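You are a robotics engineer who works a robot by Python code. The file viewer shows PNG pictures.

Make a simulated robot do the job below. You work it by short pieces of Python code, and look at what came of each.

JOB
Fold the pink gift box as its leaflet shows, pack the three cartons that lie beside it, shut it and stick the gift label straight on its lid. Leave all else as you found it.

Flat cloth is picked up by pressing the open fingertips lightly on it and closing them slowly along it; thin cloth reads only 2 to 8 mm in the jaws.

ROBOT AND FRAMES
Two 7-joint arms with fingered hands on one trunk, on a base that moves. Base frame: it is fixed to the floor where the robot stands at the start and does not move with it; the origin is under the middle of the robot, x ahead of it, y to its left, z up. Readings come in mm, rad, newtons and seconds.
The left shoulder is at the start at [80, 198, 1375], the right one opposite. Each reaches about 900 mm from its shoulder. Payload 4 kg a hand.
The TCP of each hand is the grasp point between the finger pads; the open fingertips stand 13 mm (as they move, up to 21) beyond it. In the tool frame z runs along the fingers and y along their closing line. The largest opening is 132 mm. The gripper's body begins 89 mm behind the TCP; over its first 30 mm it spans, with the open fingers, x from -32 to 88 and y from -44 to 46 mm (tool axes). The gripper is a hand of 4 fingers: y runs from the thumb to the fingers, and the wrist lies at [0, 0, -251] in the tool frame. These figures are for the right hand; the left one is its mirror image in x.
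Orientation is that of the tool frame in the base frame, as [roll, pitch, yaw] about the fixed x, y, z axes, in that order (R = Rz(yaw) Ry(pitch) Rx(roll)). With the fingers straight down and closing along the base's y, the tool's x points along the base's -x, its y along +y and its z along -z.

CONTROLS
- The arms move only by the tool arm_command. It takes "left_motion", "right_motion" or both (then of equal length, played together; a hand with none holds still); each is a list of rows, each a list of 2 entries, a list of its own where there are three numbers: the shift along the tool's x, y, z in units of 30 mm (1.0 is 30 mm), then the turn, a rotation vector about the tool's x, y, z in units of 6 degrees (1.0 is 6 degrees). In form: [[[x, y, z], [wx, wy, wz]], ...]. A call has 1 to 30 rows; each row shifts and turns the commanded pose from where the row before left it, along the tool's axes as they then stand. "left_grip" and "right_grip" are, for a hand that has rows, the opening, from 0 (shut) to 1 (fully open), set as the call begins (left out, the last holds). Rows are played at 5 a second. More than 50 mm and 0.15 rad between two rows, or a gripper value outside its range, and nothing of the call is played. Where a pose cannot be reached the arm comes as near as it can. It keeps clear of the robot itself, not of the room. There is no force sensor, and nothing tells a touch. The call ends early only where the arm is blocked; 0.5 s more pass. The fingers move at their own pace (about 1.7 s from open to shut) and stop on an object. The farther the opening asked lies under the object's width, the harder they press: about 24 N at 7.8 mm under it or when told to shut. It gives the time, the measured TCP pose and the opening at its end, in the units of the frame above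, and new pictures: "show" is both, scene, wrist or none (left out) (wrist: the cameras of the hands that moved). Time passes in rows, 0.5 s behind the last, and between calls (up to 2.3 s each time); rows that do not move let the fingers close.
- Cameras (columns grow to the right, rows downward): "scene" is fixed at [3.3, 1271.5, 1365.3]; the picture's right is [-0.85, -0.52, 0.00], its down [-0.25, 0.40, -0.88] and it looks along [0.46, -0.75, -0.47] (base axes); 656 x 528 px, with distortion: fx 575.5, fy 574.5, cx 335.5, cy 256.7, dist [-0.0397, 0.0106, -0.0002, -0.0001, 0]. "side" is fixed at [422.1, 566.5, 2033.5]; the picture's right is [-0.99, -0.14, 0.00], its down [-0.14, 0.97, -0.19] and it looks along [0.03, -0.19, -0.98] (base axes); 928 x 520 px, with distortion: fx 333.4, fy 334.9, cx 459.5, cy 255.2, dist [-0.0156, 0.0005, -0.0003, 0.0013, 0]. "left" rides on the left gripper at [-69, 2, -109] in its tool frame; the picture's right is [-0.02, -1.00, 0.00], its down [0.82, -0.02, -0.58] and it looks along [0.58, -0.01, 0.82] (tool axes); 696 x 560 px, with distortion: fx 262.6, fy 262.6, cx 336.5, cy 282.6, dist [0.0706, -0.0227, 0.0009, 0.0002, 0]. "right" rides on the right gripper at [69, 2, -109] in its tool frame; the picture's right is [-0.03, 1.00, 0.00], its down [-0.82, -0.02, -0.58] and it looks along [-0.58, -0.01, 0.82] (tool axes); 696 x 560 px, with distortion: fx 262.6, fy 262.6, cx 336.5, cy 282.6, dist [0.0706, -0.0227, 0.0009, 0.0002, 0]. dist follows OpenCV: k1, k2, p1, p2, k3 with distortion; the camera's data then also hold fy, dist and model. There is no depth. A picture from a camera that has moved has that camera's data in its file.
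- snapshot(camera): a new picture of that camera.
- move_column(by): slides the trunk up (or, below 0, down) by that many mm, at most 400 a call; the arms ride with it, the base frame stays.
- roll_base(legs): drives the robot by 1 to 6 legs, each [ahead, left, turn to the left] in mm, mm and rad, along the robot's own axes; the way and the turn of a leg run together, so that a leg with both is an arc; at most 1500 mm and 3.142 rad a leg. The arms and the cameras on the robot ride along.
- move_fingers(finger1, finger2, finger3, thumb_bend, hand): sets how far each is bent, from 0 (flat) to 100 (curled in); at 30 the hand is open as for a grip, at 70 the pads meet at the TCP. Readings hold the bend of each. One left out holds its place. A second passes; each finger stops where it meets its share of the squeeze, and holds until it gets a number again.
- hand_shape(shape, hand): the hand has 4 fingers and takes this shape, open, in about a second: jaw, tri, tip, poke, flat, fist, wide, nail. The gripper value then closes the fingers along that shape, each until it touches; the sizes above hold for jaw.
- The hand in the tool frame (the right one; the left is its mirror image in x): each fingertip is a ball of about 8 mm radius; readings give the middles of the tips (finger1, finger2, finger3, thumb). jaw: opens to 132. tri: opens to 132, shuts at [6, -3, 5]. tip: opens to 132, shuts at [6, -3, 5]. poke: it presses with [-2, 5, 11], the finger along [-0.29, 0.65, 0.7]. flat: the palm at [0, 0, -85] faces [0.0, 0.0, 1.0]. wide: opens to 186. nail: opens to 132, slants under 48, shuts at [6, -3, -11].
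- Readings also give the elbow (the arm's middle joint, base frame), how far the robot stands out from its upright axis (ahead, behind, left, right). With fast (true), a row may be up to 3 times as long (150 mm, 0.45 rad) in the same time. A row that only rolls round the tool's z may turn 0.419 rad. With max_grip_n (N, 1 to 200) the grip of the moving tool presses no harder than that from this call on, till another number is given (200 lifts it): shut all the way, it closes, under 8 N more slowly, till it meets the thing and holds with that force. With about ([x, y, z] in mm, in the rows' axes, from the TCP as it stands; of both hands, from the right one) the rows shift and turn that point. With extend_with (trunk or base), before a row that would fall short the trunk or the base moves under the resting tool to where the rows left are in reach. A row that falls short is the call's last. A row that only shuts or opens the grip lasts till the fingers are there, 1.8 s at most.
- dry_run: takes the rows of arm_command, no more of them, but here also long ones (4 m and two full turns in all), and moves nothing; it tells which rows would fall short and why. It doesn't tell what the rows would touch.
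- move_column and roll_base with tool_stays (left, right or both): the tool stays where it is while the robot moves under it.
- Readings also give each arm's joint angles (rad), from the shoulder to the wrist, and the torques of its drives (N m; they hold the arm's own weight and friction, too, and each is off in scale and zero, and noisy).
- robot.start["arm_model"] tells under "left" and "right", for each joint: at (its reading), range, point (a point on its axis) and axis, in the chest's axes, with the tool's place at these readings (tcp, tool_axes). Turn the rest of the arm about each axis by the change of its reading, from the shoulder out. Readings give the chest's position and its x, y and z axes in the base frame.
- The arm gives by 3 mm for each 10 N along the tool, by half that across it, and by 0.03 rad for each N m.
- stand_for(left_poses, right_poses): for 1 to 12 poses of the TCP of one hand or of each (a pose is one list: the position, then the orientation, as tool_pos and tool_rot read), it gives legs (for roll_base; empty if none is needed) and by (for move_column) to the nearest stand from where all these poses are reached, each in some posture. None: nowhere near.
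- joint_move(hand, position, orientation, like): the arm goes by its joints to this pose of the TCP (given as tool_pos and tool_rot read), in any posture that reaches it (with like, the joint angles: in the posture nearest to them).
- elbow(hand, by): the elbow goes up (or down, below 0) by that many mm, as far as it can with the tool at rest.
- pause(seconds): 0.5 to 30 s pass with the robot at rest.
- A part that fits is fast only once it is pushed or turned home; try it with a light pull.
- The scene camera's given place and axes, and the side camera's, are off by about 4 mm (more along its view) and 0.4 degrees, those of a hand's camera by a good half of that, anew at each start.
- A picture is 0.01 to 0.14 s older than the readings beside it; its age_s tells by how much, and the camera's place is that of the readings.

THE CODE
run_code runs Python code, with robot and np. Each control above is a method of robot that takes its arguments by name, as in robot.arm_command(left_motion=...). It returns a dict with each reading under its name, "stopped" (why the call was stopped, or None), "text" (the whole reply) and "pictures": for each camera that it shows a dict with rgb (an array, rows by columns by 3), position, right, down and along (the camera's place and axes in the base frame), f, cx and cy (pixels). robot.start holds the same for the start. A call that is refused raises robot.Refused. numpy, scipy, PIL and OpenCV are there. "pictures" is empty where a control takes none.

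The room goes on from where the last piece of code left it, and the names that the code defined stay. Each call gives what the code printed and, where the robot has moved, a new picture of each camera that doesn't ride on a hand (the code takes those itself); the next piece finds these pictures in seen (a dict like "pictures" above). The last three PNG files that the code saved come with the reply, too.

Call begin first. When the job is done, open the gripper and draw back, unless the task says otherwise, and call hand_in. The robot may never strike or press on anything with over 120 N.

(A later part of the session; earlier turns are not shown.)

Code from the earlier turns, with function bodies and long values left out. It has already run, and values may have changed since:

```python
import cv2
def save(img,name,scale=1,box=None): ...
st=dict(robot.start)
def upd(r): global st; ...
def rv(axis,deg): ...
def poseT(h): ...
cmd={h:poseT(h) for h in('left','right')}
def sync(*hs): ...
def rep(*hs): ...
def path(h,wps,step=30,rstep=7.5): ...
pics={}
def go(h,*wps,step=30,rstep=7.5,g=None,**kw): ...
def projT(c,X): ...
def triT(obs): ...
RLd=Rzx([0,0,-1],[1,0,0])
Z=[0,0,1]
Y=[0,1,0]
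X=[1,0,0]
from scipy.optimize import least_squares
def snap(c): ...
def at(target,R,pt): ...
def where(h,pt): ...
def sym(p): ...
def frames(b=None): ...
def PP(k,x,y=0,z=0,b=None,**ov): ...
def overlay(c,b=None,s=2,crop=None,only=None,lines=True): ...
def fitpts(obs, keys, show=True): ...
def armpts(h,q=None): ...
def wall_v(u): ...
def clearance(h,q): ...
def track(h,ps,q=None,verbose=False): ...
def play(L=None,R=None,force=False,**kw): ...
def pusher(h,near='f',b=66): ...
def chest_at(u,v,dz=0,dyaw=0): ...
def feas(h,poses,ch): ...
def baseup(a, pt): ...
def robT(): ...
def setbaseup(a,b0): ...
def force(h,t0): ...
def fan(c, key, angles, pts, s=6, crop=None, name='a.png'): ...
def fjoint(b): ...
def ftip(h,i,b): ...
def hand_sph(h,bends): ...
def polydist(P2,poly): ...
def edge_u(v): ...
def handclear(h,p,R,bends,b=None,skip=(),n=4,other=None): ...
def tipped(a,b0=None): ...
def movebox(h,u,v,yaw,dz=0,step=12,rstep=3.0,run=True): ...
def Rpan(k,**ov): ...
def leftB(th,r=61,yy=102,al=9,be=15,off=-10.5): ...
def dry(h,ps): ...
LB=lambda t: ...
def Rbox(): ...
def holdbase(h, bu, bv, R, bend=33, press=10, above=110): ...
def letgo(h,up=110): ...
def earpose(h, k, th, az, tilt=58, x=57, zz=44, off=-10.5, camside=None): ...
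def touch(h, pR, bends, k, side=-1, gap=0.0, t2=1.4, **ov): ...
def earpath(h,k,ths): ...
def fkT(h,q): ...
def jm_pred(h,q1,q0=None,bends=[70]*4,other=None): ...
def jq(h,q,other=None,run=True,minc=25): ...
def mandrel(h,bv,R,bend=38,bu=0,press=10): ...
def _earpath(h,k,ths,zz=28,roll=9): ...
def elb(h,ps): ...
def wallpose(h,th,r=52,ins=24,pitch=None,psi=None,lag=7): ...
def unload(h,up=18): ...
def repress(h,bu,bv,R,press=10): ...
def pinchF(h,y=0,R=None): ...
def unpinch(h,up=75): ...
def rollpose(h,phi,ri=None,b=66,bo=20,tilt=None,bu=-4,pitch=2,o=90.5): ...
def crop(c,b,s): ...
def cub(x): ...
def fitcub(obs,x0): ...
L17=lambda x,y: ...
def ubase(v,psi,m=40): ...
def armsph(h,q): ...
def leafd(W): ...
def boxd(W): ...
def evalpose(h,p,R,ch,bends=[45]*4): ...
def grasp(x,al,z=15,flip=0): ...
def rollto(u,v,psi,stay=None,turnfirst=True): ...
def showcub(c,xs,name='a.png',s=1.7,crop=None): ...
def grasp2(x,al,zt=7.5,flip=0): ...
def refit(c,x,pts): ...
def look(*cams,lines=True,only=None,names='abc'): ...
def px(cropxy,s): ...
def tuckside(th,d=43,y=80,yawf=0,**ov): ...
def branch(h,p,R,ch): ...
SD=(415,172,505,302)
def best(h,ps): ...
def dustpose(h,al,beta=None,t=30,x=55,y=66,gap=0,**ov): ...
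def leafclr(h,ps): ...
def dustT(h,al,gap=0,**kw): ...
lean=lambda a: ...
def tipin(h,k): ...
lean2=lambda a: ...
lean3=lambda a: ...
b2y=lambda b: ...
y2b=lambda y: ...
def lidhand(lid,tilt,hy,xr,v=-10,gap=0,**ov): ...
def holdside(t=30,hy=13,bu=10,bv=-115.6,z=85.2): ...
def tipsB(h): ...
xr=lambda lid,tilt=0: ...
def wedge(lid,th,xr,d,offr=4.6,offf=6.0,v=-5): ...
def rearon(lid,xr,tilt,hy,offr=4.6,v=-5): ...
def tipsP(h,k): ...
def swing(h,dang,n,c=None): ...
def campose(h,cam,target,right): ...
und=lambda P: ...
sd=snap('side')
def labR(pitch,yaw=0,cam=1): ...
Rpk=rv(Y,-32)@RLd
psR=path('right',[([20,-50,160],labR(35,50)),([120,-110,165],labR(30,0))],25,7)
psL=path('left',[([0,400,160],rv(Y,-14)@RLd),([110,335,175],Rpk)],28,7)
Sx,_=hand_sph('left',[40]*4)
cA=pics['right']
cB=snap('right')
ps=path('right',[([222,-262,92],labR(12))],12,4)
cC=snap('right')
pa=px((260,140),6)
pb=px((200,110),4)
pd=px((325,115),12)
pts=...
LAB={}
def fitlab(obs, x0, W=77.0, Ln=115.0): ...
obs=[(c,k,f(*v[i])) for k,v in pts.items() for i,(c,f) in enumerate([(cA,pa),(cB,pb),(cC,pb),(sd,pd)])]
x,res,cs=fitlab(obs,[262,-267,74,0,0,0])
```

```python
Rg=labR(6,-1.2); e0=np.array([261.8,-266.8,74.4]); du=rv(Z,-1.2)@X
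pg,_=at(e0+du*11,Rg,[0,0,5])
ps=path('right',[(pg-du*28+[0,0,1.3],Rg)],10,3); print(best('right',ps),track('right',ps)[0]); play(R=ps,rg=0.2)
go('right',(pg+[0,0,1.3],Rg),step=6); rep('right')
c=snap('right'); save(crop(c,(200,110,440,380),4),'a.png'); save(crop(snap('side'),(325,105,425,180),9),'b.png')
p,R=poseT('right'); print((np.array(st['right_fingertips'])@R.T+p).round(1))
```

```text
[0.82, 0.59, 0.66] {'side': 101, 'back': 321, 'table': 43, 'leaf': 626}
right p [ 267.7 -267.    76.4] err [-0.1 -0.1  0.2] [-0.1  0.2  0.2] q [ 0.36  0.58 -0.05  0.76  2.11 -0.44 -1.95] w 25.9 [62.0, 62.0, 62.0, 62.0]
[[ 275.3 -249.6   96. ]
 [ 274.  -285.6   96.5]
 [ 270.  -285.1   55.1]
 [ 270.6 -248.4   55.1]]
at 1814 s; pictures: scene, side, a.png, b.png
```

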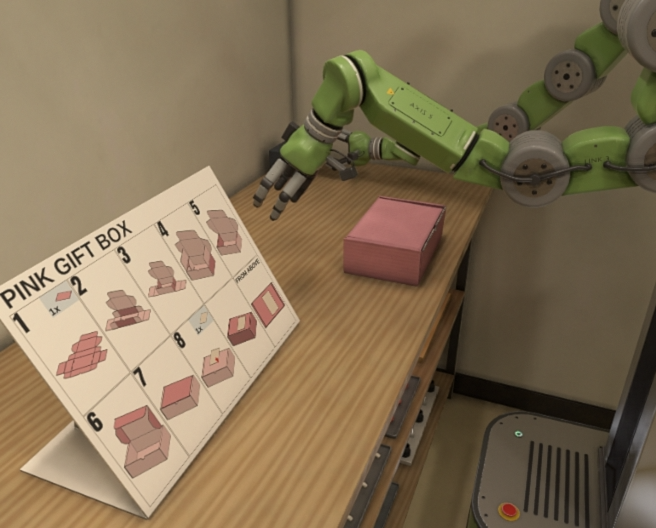

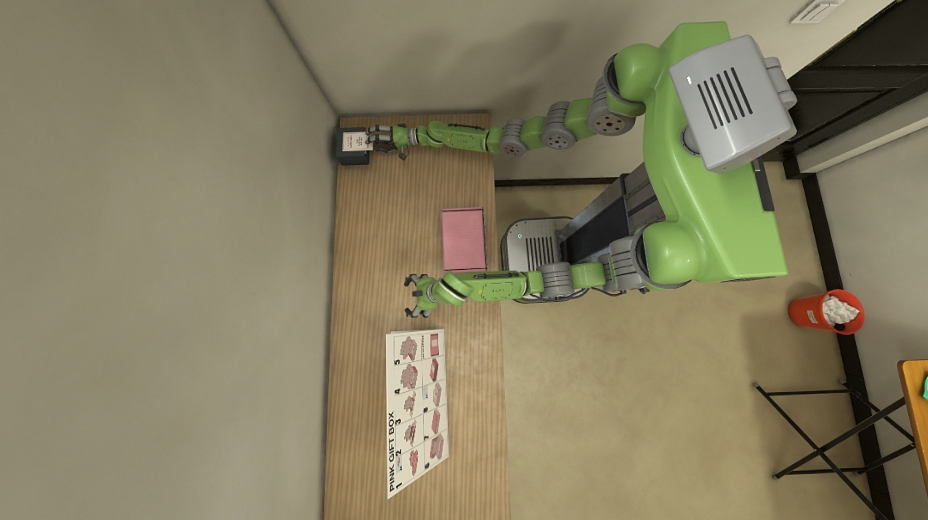

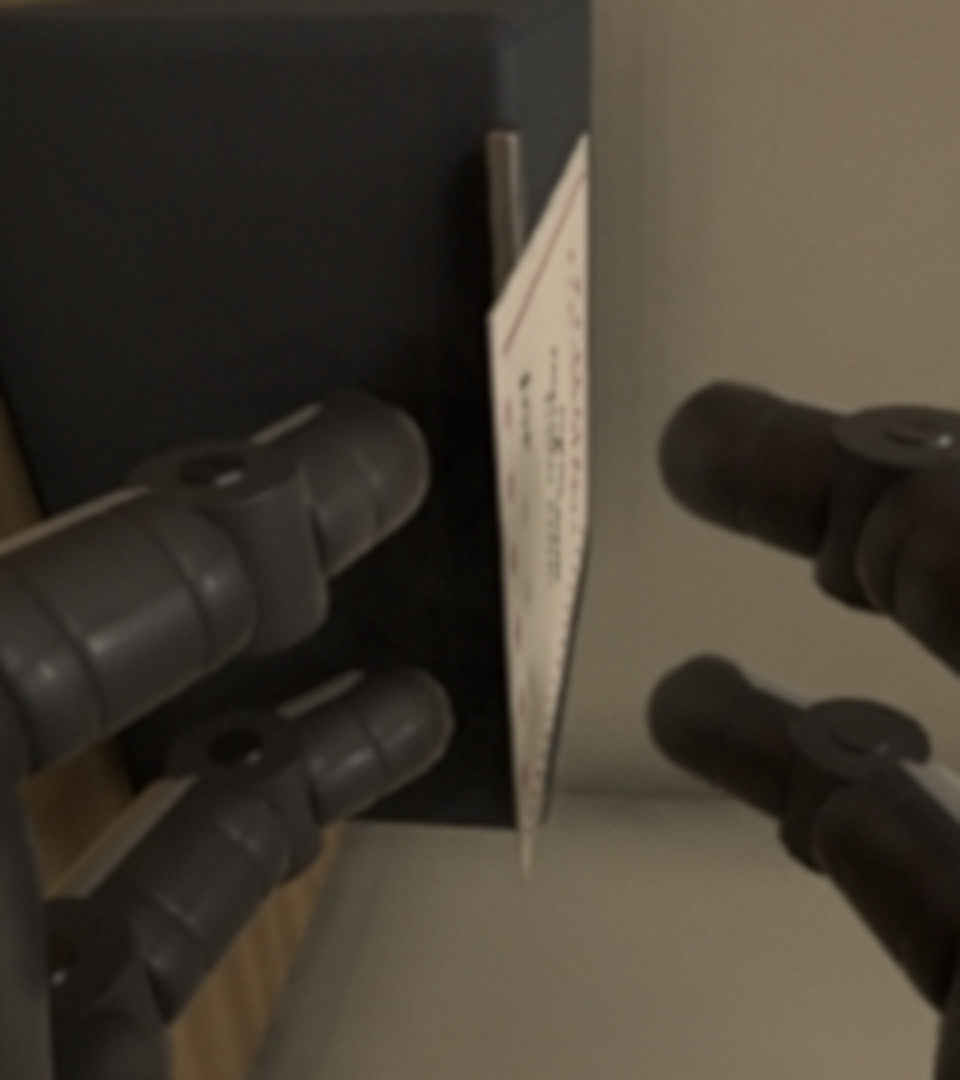

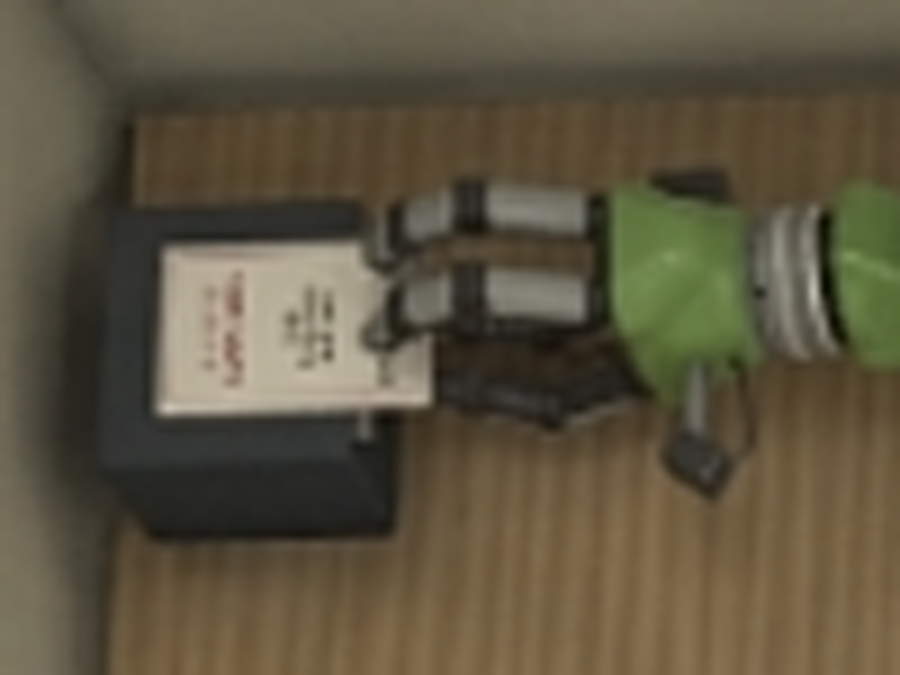

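```python
go('right',(pg+[0,0,-2],Rg),step=3)
play(R=[cmd['right']],rg=0,max_grip_n=20); upd(robot.pause(seconds=0.7)); rep('right'); print(st['right_fingertips'])
c=snap('right'); save(crop(c,(200,110,440,380),4),'a.png'); save(crop(snap('side'),(325,105,425,180),9),'b.png')
```

```text
right p [ 267.7 -266.9   73. ] err [-0.1 -0.   0.1] [-0.1  0.   0.2] q [ 0.36  0.6  -0.07  0.75  2.15 -0.45 -1.99] w 0.1 [71.0, 71.0, 71.0, 71.0]
[[18.1, 5.3, 5.6], [-18.4, 6.2, 4.0], [-17.1, -4.1, 4.7], [17.9, -5.0, 3.7]]
at 1817 s; pictures: scene, side, a.png, b.png
```

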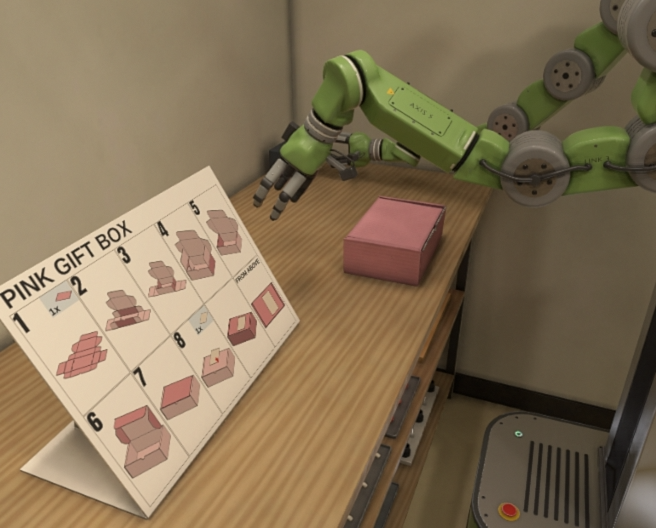

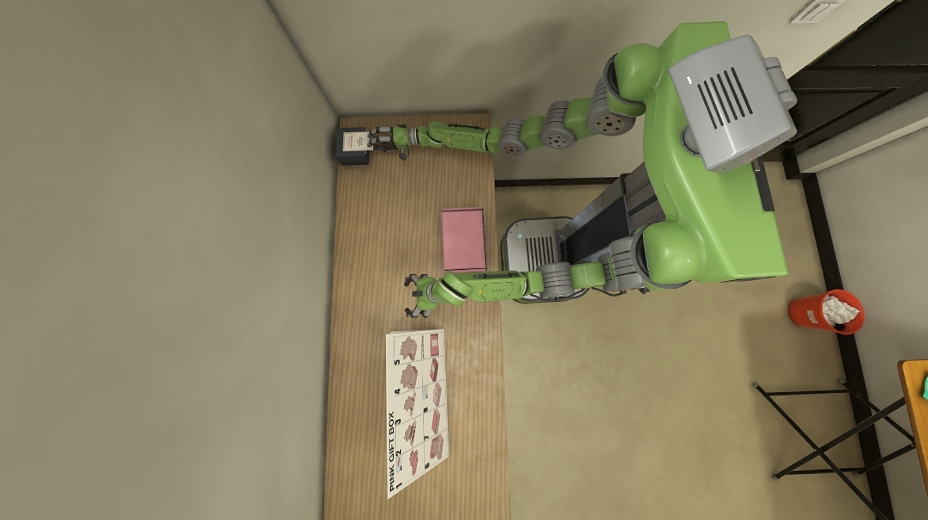

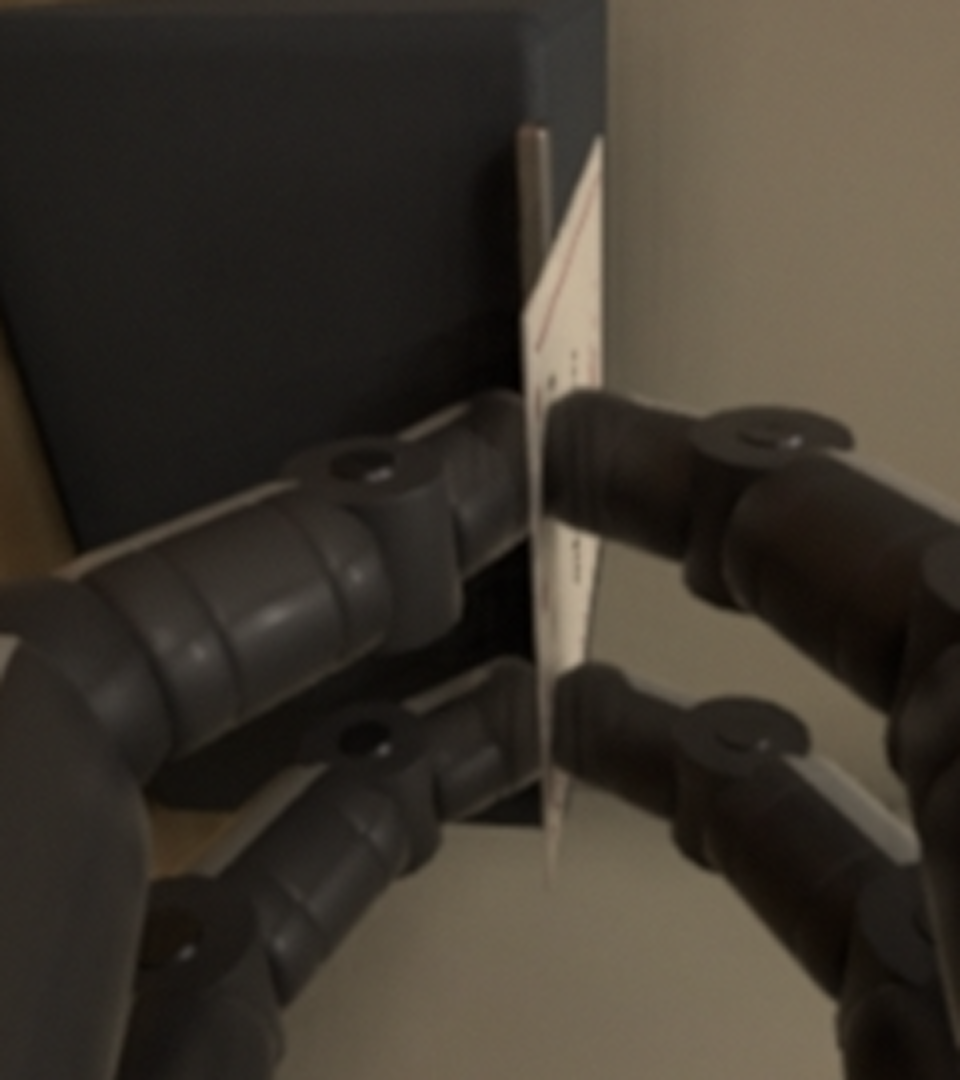

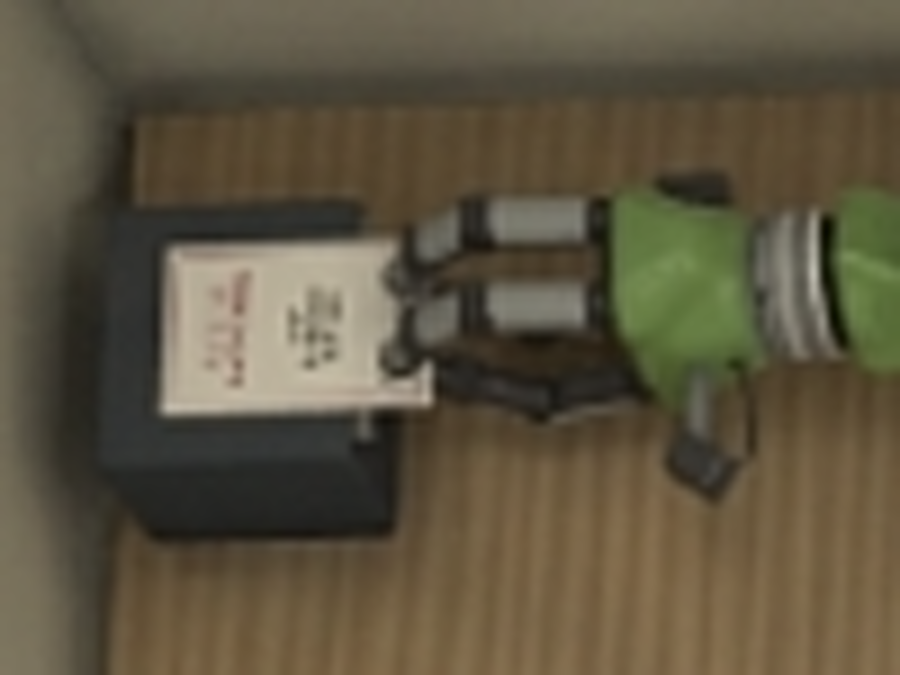

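```python
p,R=cmd['right']; go('right',(p+[-12,0,12],R),step=2.5); rep('right')
c=snap('right'); save(crop(c,(200,110,440,380),4),'a.png'); save(crop(snap('side'),(325,105,425,180),9),'b.png')
```

```text
right p [ 255.9 -267.9   85.6] err [ 0.1 -1.   0.7] [0.  0.2 0.2] q [ 0.37  0.46  0.06  0.85  1.92 -0.42 -1.77] w 0.1 [71.0, 71.0, 71.0, 71.0]
at 1819 s; pictures: scene, side, a.png, b.png
```

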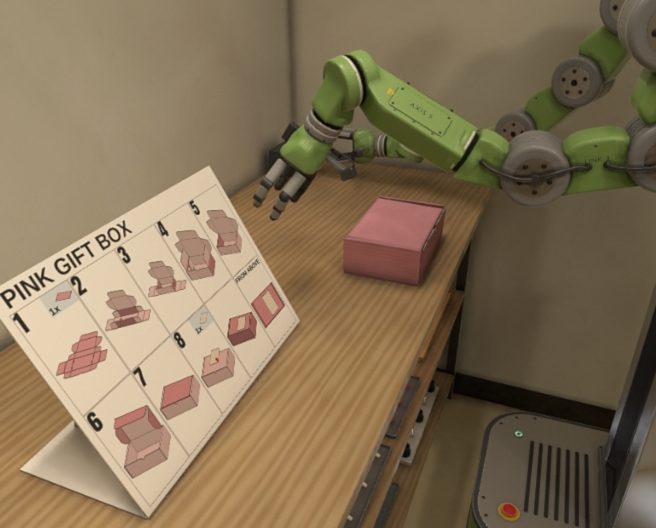

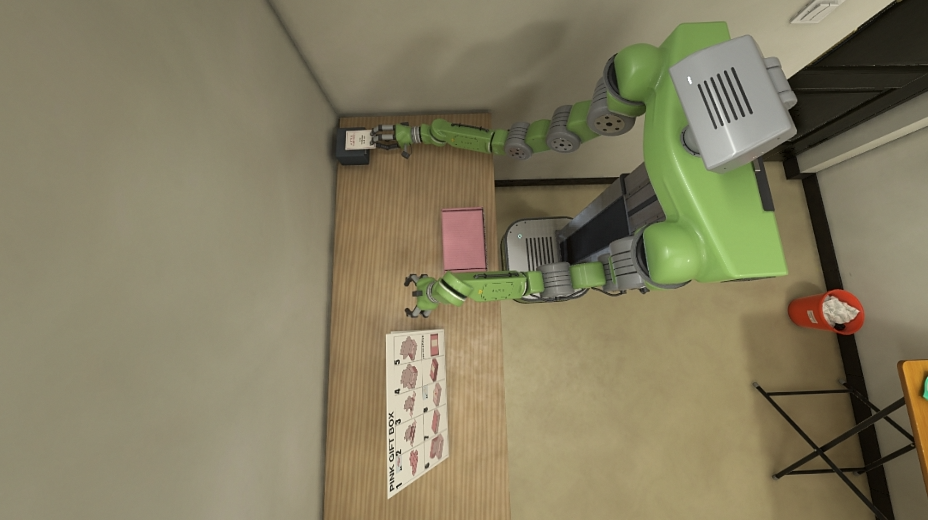

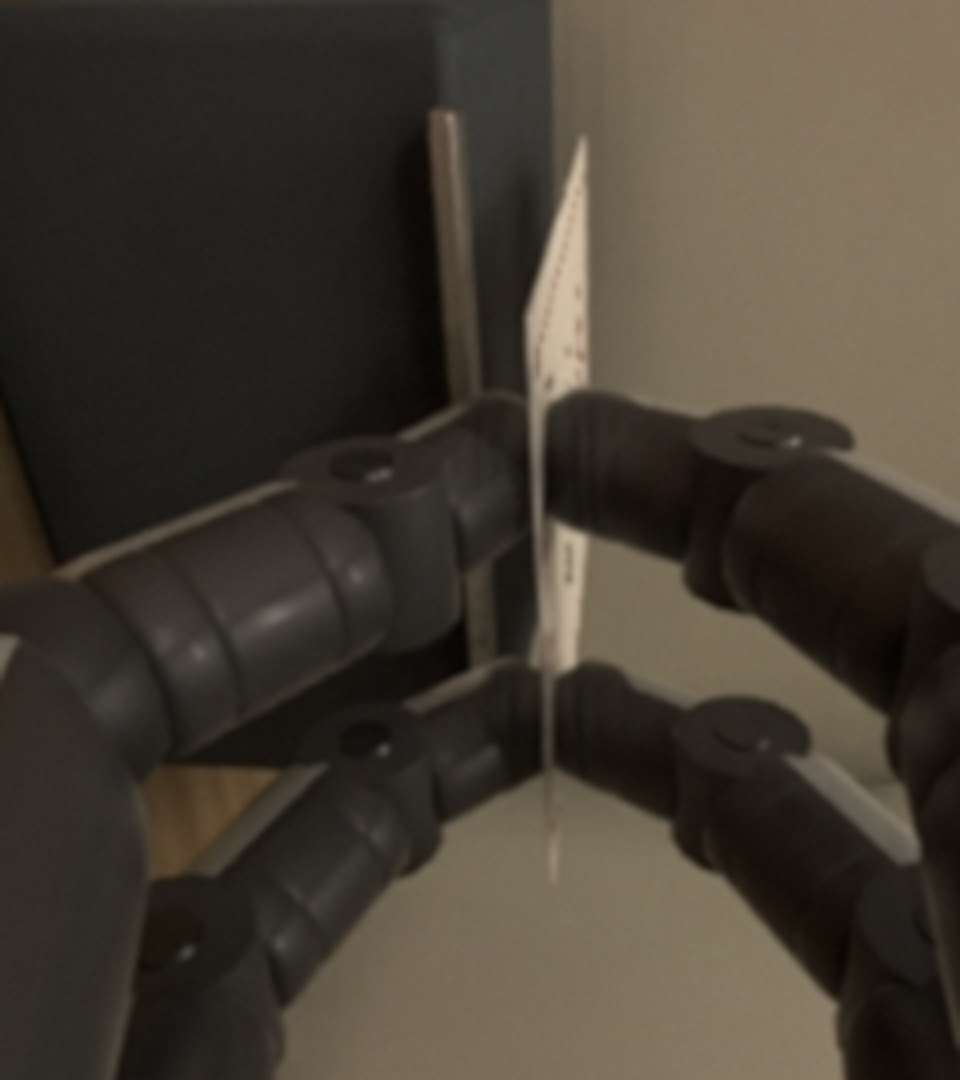

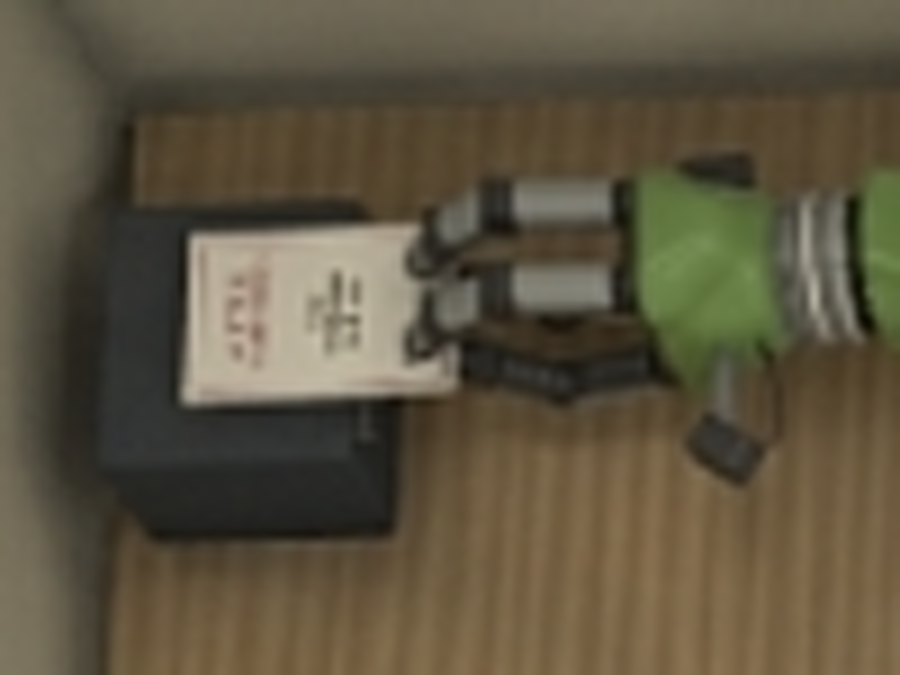

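```python
ps=path('right',[([200,-255,125],labR(10,-1)),([110,-170,165],labR(20,0))],18,4); print(elb('right',ps),track('right',ps)[0]); play(R=ps)
rollto(-650,108,0); rollto(-650,285,-12,turnfirst=False); rep()
c=snap('right'); save(crop(c,(200,110,440,380),3),'a.png')
```

```text
[np.float64(0.41), np.float64(0.33), np.float64(0.32), np.float64(0.04), np.float64(-0.1), np.float64(-0.21), np.float64(-0.32), np.float64(-0.42), np.float64(-0.52), np.float64(-0.61), np.float64(-0.71), np.float64(-0.8)] {'side': 104, 'back': 319, 'table': 66, 'leaf': 612}
None (array([-649.7,  109.5]), np.float64(0.2), -82.79999999999995)
None (array([-648.2,  281.2]), np.float64(-11.5), -83.90000000000009)
left p [ 20.5 369.5 176.1] err [0. 0. 0.] [0. 0. 0.] q [ 0.06 -0.18  1.28  0.96  0.59 -1.8  -1.06] w 65.4 [50.0, 50.0, 50.0, 50.0]
right p [ -87.  -123.4  163.5] err [0. 0. 0.] [0. 0. 0.] q [ 0.25 -0.63  1.2   1.19  0.61 -0.68 -0.28] w 0.1 [71.0, 71.0, 71.0, 71.0]
at 1827 s; pictures: scene, side, a.png
```

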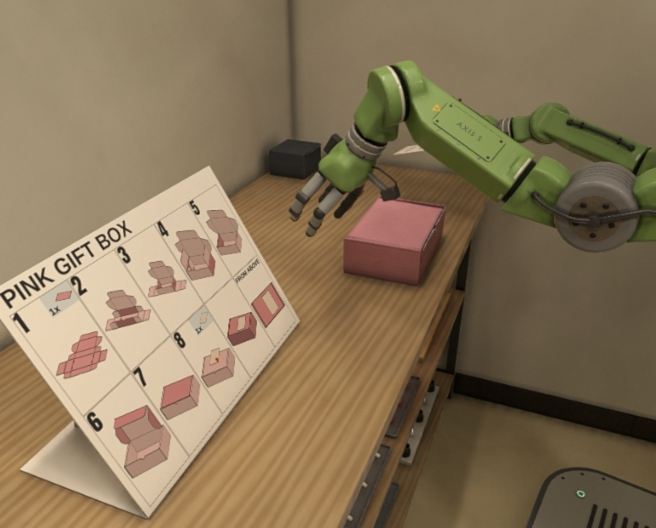

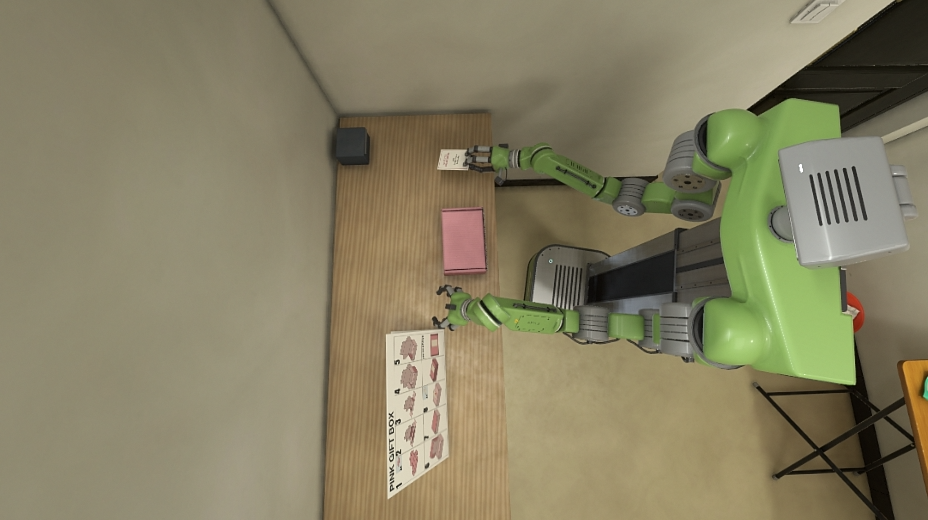

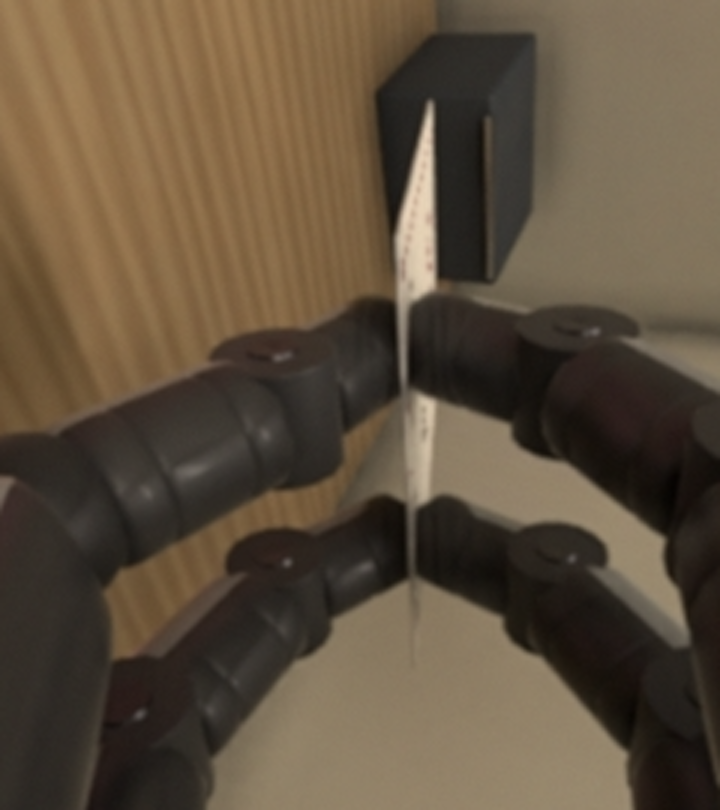

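```python
rollto(-640,265,-20,turnfirst=True); rep()
# label in the right tool frame (first guess): centre of near edge, axes
upR=np.sign(cmd['right'][1][2,1]); print(upR, Rg.round(2))
labT=dict(o=np.array([0,0,5-11.]),R=Rg.T@rv(Z,-1.2)@rv(Y,3.0))   # columns: length, width, normal
def labcorners(p,R):
    o=p+R@labT['o']; A=R@labT['R']; return {k:o+A@np.array([x,y,0]) for k,(x,y) in dict(NL=(0,38.5),NR=(0,-38.5),FL=(115,38.5),FR=(115,-38.5)).items()}
def lidz(u): return 76.0+(u-73)*0.012   # top face of lid, box u
def placepose(gam,up=0,du=0,dv=0,dyaw=0):
    A=Rbox()@rv(Z,dyaw)@rv(Y,gam); far=PP('base',57.5+du,-20.2+dv,lidz(57.5)+up); o=far-A@[115,0,0]; R=A@labT['R'].T
    return o-R@labT['o'],R
for gam in (16,18,20,22):
    p,R=placepose(gam); print(gam,p.round(),handclear('right',p,R,[71]*4,n=3),best('right',[(p,R)]))
Rp=Rbox()@rv(Z,-90)@RLd; pp=PP('base',57.5-10+6,-20,lidz(50)+3+13)
print(best('left',[(pp,Rp)]),handclear('left',pp,Rp,[70]*4,other=(*placepose(20),[71]*4)))
```

```text
None (array([-642.5,  268.6]), np.float64(-20.5), -82.0)
left p [ 34.5 250.6 174.1] err [0. 0. 0.] [0. 0. 0.] q [ 0.06 -0.18  1.28  0.96  0.59 -1.8  -1.06] w 65.7 [50.0, 50.0, 50.0, 50.0]
right p [-143.4 -219.5  163.3] err [0. 0. 0.] [0. 0. 0.] q [ 0.25 -0.63  1.2   1.19  0.61 -0.68 -0.28] w 0.1 [71.0, 71.0, 71.0, 71.0]
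1.0 [[ 0.02  0.1   0.99]
 [ 1.   -0.   -0.02]
 [ 0.    0.99 -0.1 ]]
16 [-108.  112.  106.] [(-1, 'F', 'f2l1'), (2, 'lid', 'f3l1'), (3, 'tuck', 'f3l1')] [0.8]
18 [-107.  112.  109.] [(4, 'F', 'f2l1'), (7, 'lid', 'f3l1'), (7, 'tuck', 'f3l1')] [0.71]
20 [-106.  112.  113.] [(9, 'F', 'f2l1'), (11, 'lid', 'f3l1'), (12, 'tuck', 'f3l1')] [0.7]
22 [-104.  112.  116.] [(13, 'F', 'f2l1'), (15, 'lid', 'f3l1'), (16, 'tuck', 'f3l1')] [0.82]
[0.57] [(2, 'lid', 'tip2'), (8, 'B', 'tip2'), (36, 'other:f0l2', 'f0l1'), (59, 'dR', 'tip2')]
at 1829 s; pictures: scene, side
```

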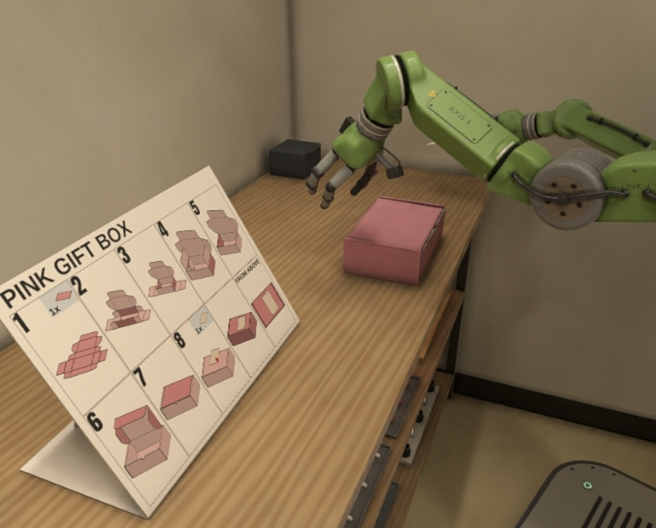

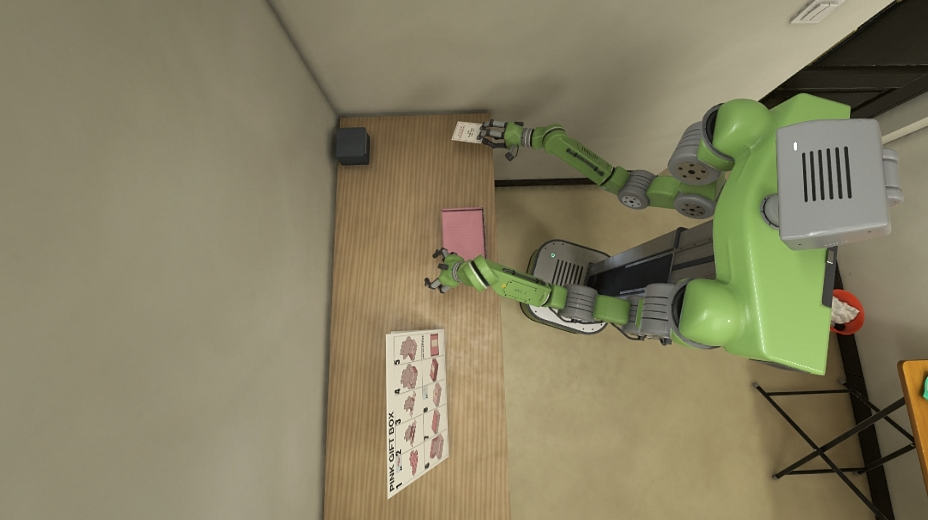

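```python
pV=np.array([-35,205,175.])
psL=path('left',[(pV,Rp)],25,7); print(elb('left',psL),best('left',psL)); play(L=psL,lg=1.0)
c0=snap('left')
pP,RP=placepose(22,up=20)
psR=path('right',[([-120,-30,160],RP),(pP+[0,-40,15],RP),(pP,RP)],18,4)
print(elb('right',psR),track('right',psR)[0],min(handclear('right',p,R,[71]*4,n=1,other=(pV,Rp,[30]*4))[0] for p,R in psR), min(min(c[2] for c in labcorners(p,R).values()) for p,R in psR))
play(R=psR); rep()
def showlab(c,s,box_=None,pR=None,only=('lid','oL','oR','F')):
    im=overlay(c,s=s,crop=box_,only=only); cs=labcorners(*(pR or poseT('right'))); x0,y0=box_[:2] if box_ else (0,0)
    for q in cs.values():
        x,y=(projT(c,q)[0]-[x0,y0]+.5)*s-.5; cv2.drawMarker(im,(int(round(x)),int(round(y))),(0,0,255),cv2.MARKER_CROSS,14,1)
    return im
c1=snap('left'); sd=snap('side'); sc=snap('scene'); cr=snap('right')
save(showlab(c1,3,(150,100,560,460)),'a.png'); save(showlab(sd,8,SD),'b.png'); save(showlab(cr,3,(150,100,520,400)),'c.png')
```

```text
[np.float64(-0.12), np.float64(-0.09), np.float64(-0.06), np.float64(-0.02), np.float64(0.03), np.float64(0.08), np.float64(0.12), np.float64(0.18), np.float64(0.23), np.float64(0.28), np.float64(0.27)] [0.73, 0.72, 0.67, 0.58, 0.49, 0.47, 0.49, 0.39, 0.35, 0.39, 0.29]
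[np.float64(-0.62), np.float64(-0.65), np.float64(-0.68), np.float64(-0.7), np.float64(-0.72), np.float64(-0.74), np.float64(-0.75), np.float64(-0.77), np.float64(-0.78), np.float64(-0.79), np.float64(-0.8), np.float64(-0.8), np.float64(-0.79), np.float64(-0.79), np.float64(-0.77), np.float64(-0.76), np.float64(-0.74), np.float64(-0.71), np.float64(-0.68), np.float64(-0.65)] {'side': 223, 'back': 658, 'table': 999, 'leaf': 445} (33, 'F', 'f2l1') 95.814
left p [-35.4 207.1 177.9] err [-0.4  2.1  2.9] [-0.1 -0.1 -0.1] q [-0.08  0.26  1.28  0.43  1.03 -2.56 -1.67] w 131.5 [30.0, 29.0, 30.0, 30.0]
right p [-106.5  113.9  134.7] err [-2.   1.5 -1.7] [0.1 0.  0. ] q [-0.56 -0.72  1.2   1.28 -0.11 -0.77  0.54] w 0.1 [71.0, 71.0, 71.0, 71.0]
at 1836 s; pictures: scene, side, a.png, b.png, c.png
```

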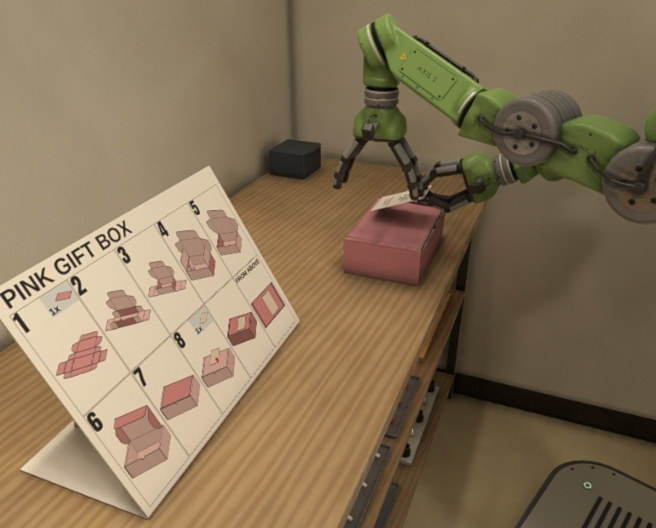

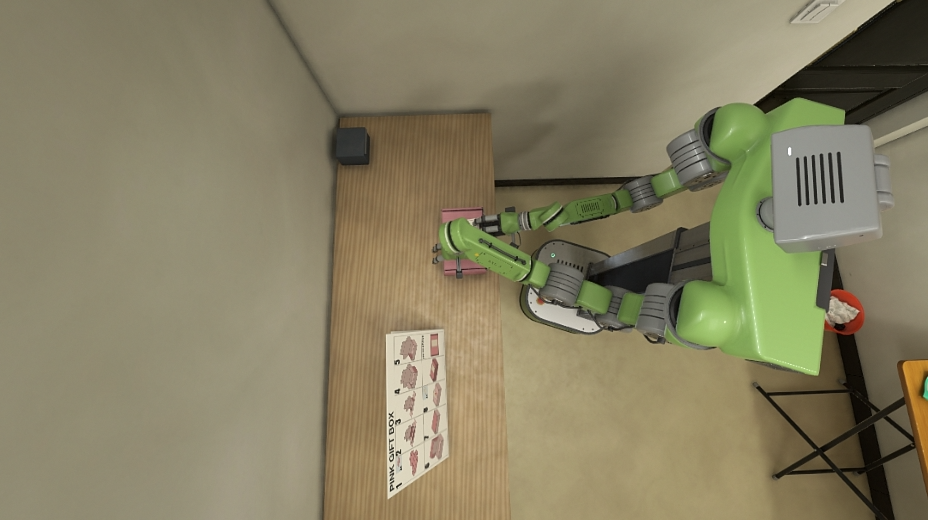

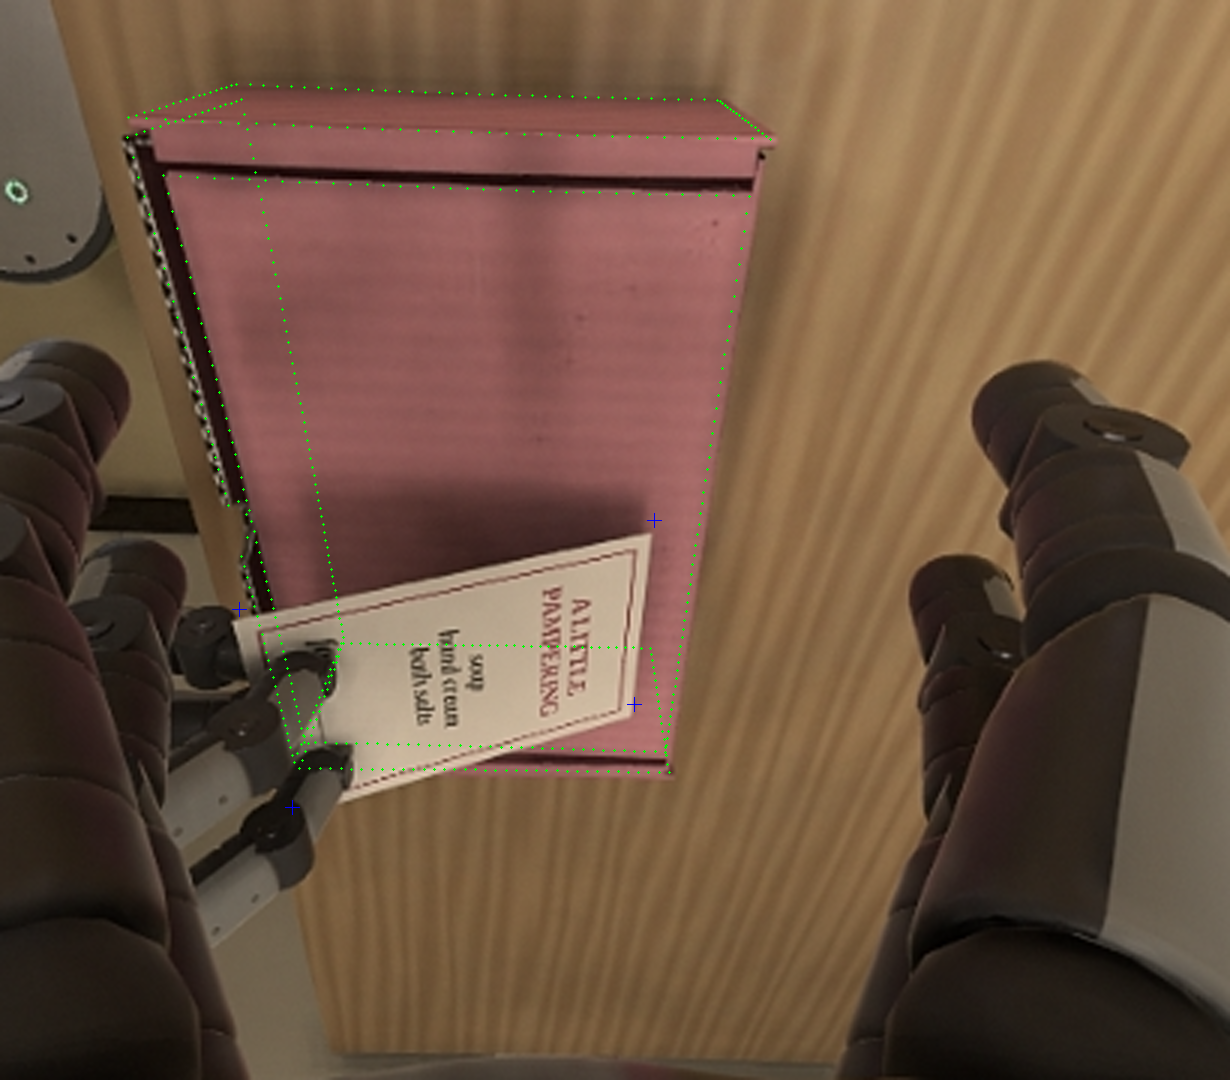

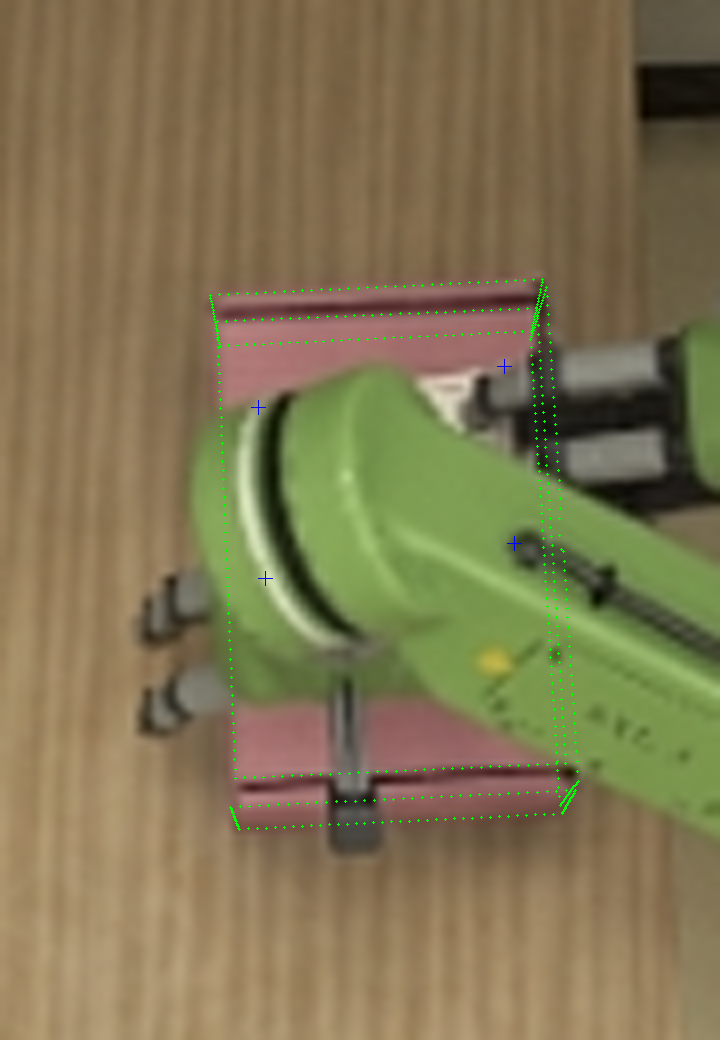

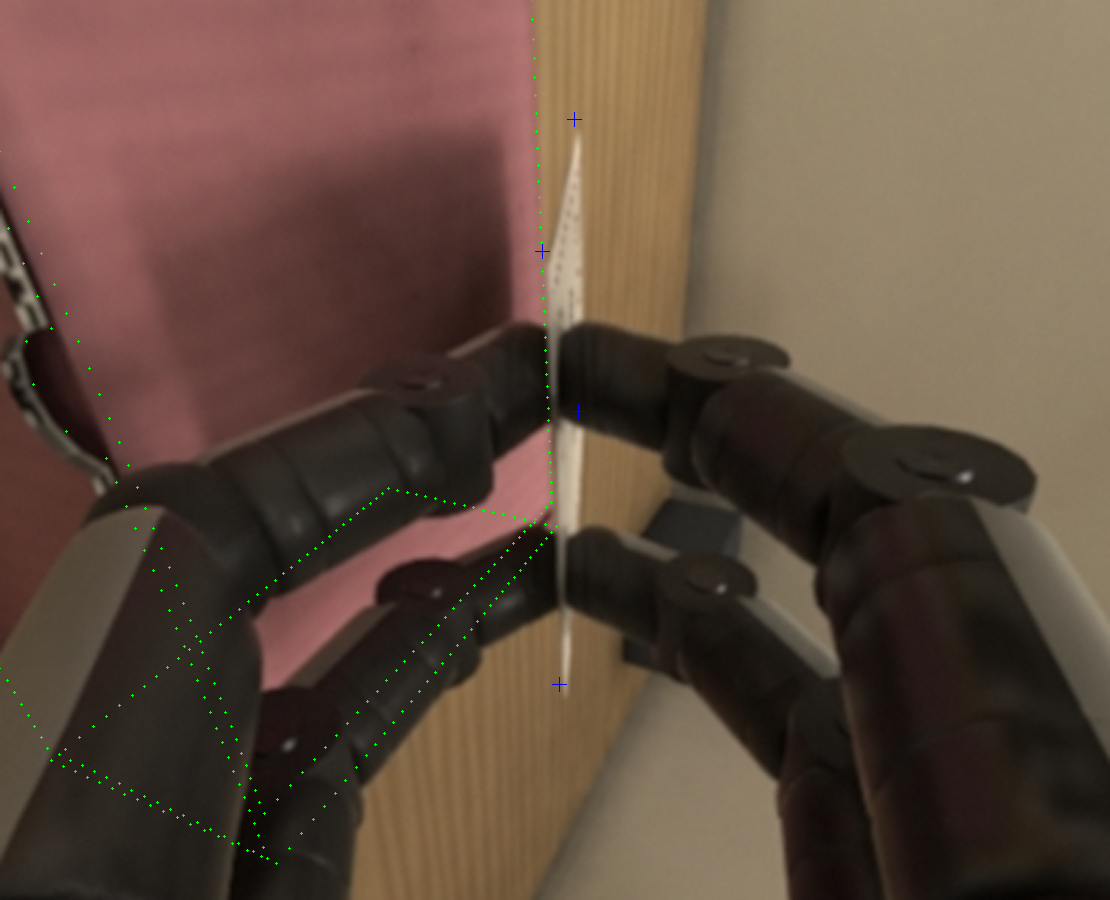

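```python
pR1=poseT('right')
ps=path('left',[([5,150,165],Rp)],15,5); print(min(handclear('left',p,R,[30]*4,n=1,other=(*pR1,[71]*4))[0] for p,R in ps)); play(L=ps); upd(robot.pause(seconds=0.5)); c2=snap('left'); print(poseT('right')[0]-pR1[0])
ps=path('left',[([-25,215,165],Rp),([-45,265,135],rv(X,-15)@Rp)],15,5); print(min(handclear('left',p,R,[30]*4,n=1,other=(*pR1,[71]*4))[0] for p,R in ps)); play(L=ps); upd(robot.pause(seconds=0.5)); c3=snap('left'); print(poseT('right')[0]-pR1[0])
save(crop(c1,(180,115,420,385),4.5),'a.png'); save(crop(c2,(110,20,400,350),3.6),'b.png'); save(crop(c3,(190,130,470,400),4.2),'c.png')
```

```text
(14, 'other:f0l2', 'tip1')
[ 0.39 -0.08  2.5 ]
(16, 'other:f0l2', 'tip1')
[0.21 0.57 2.6 ]
at 1841 s; pictures: scene, side, a.png, b.png, c.png
```

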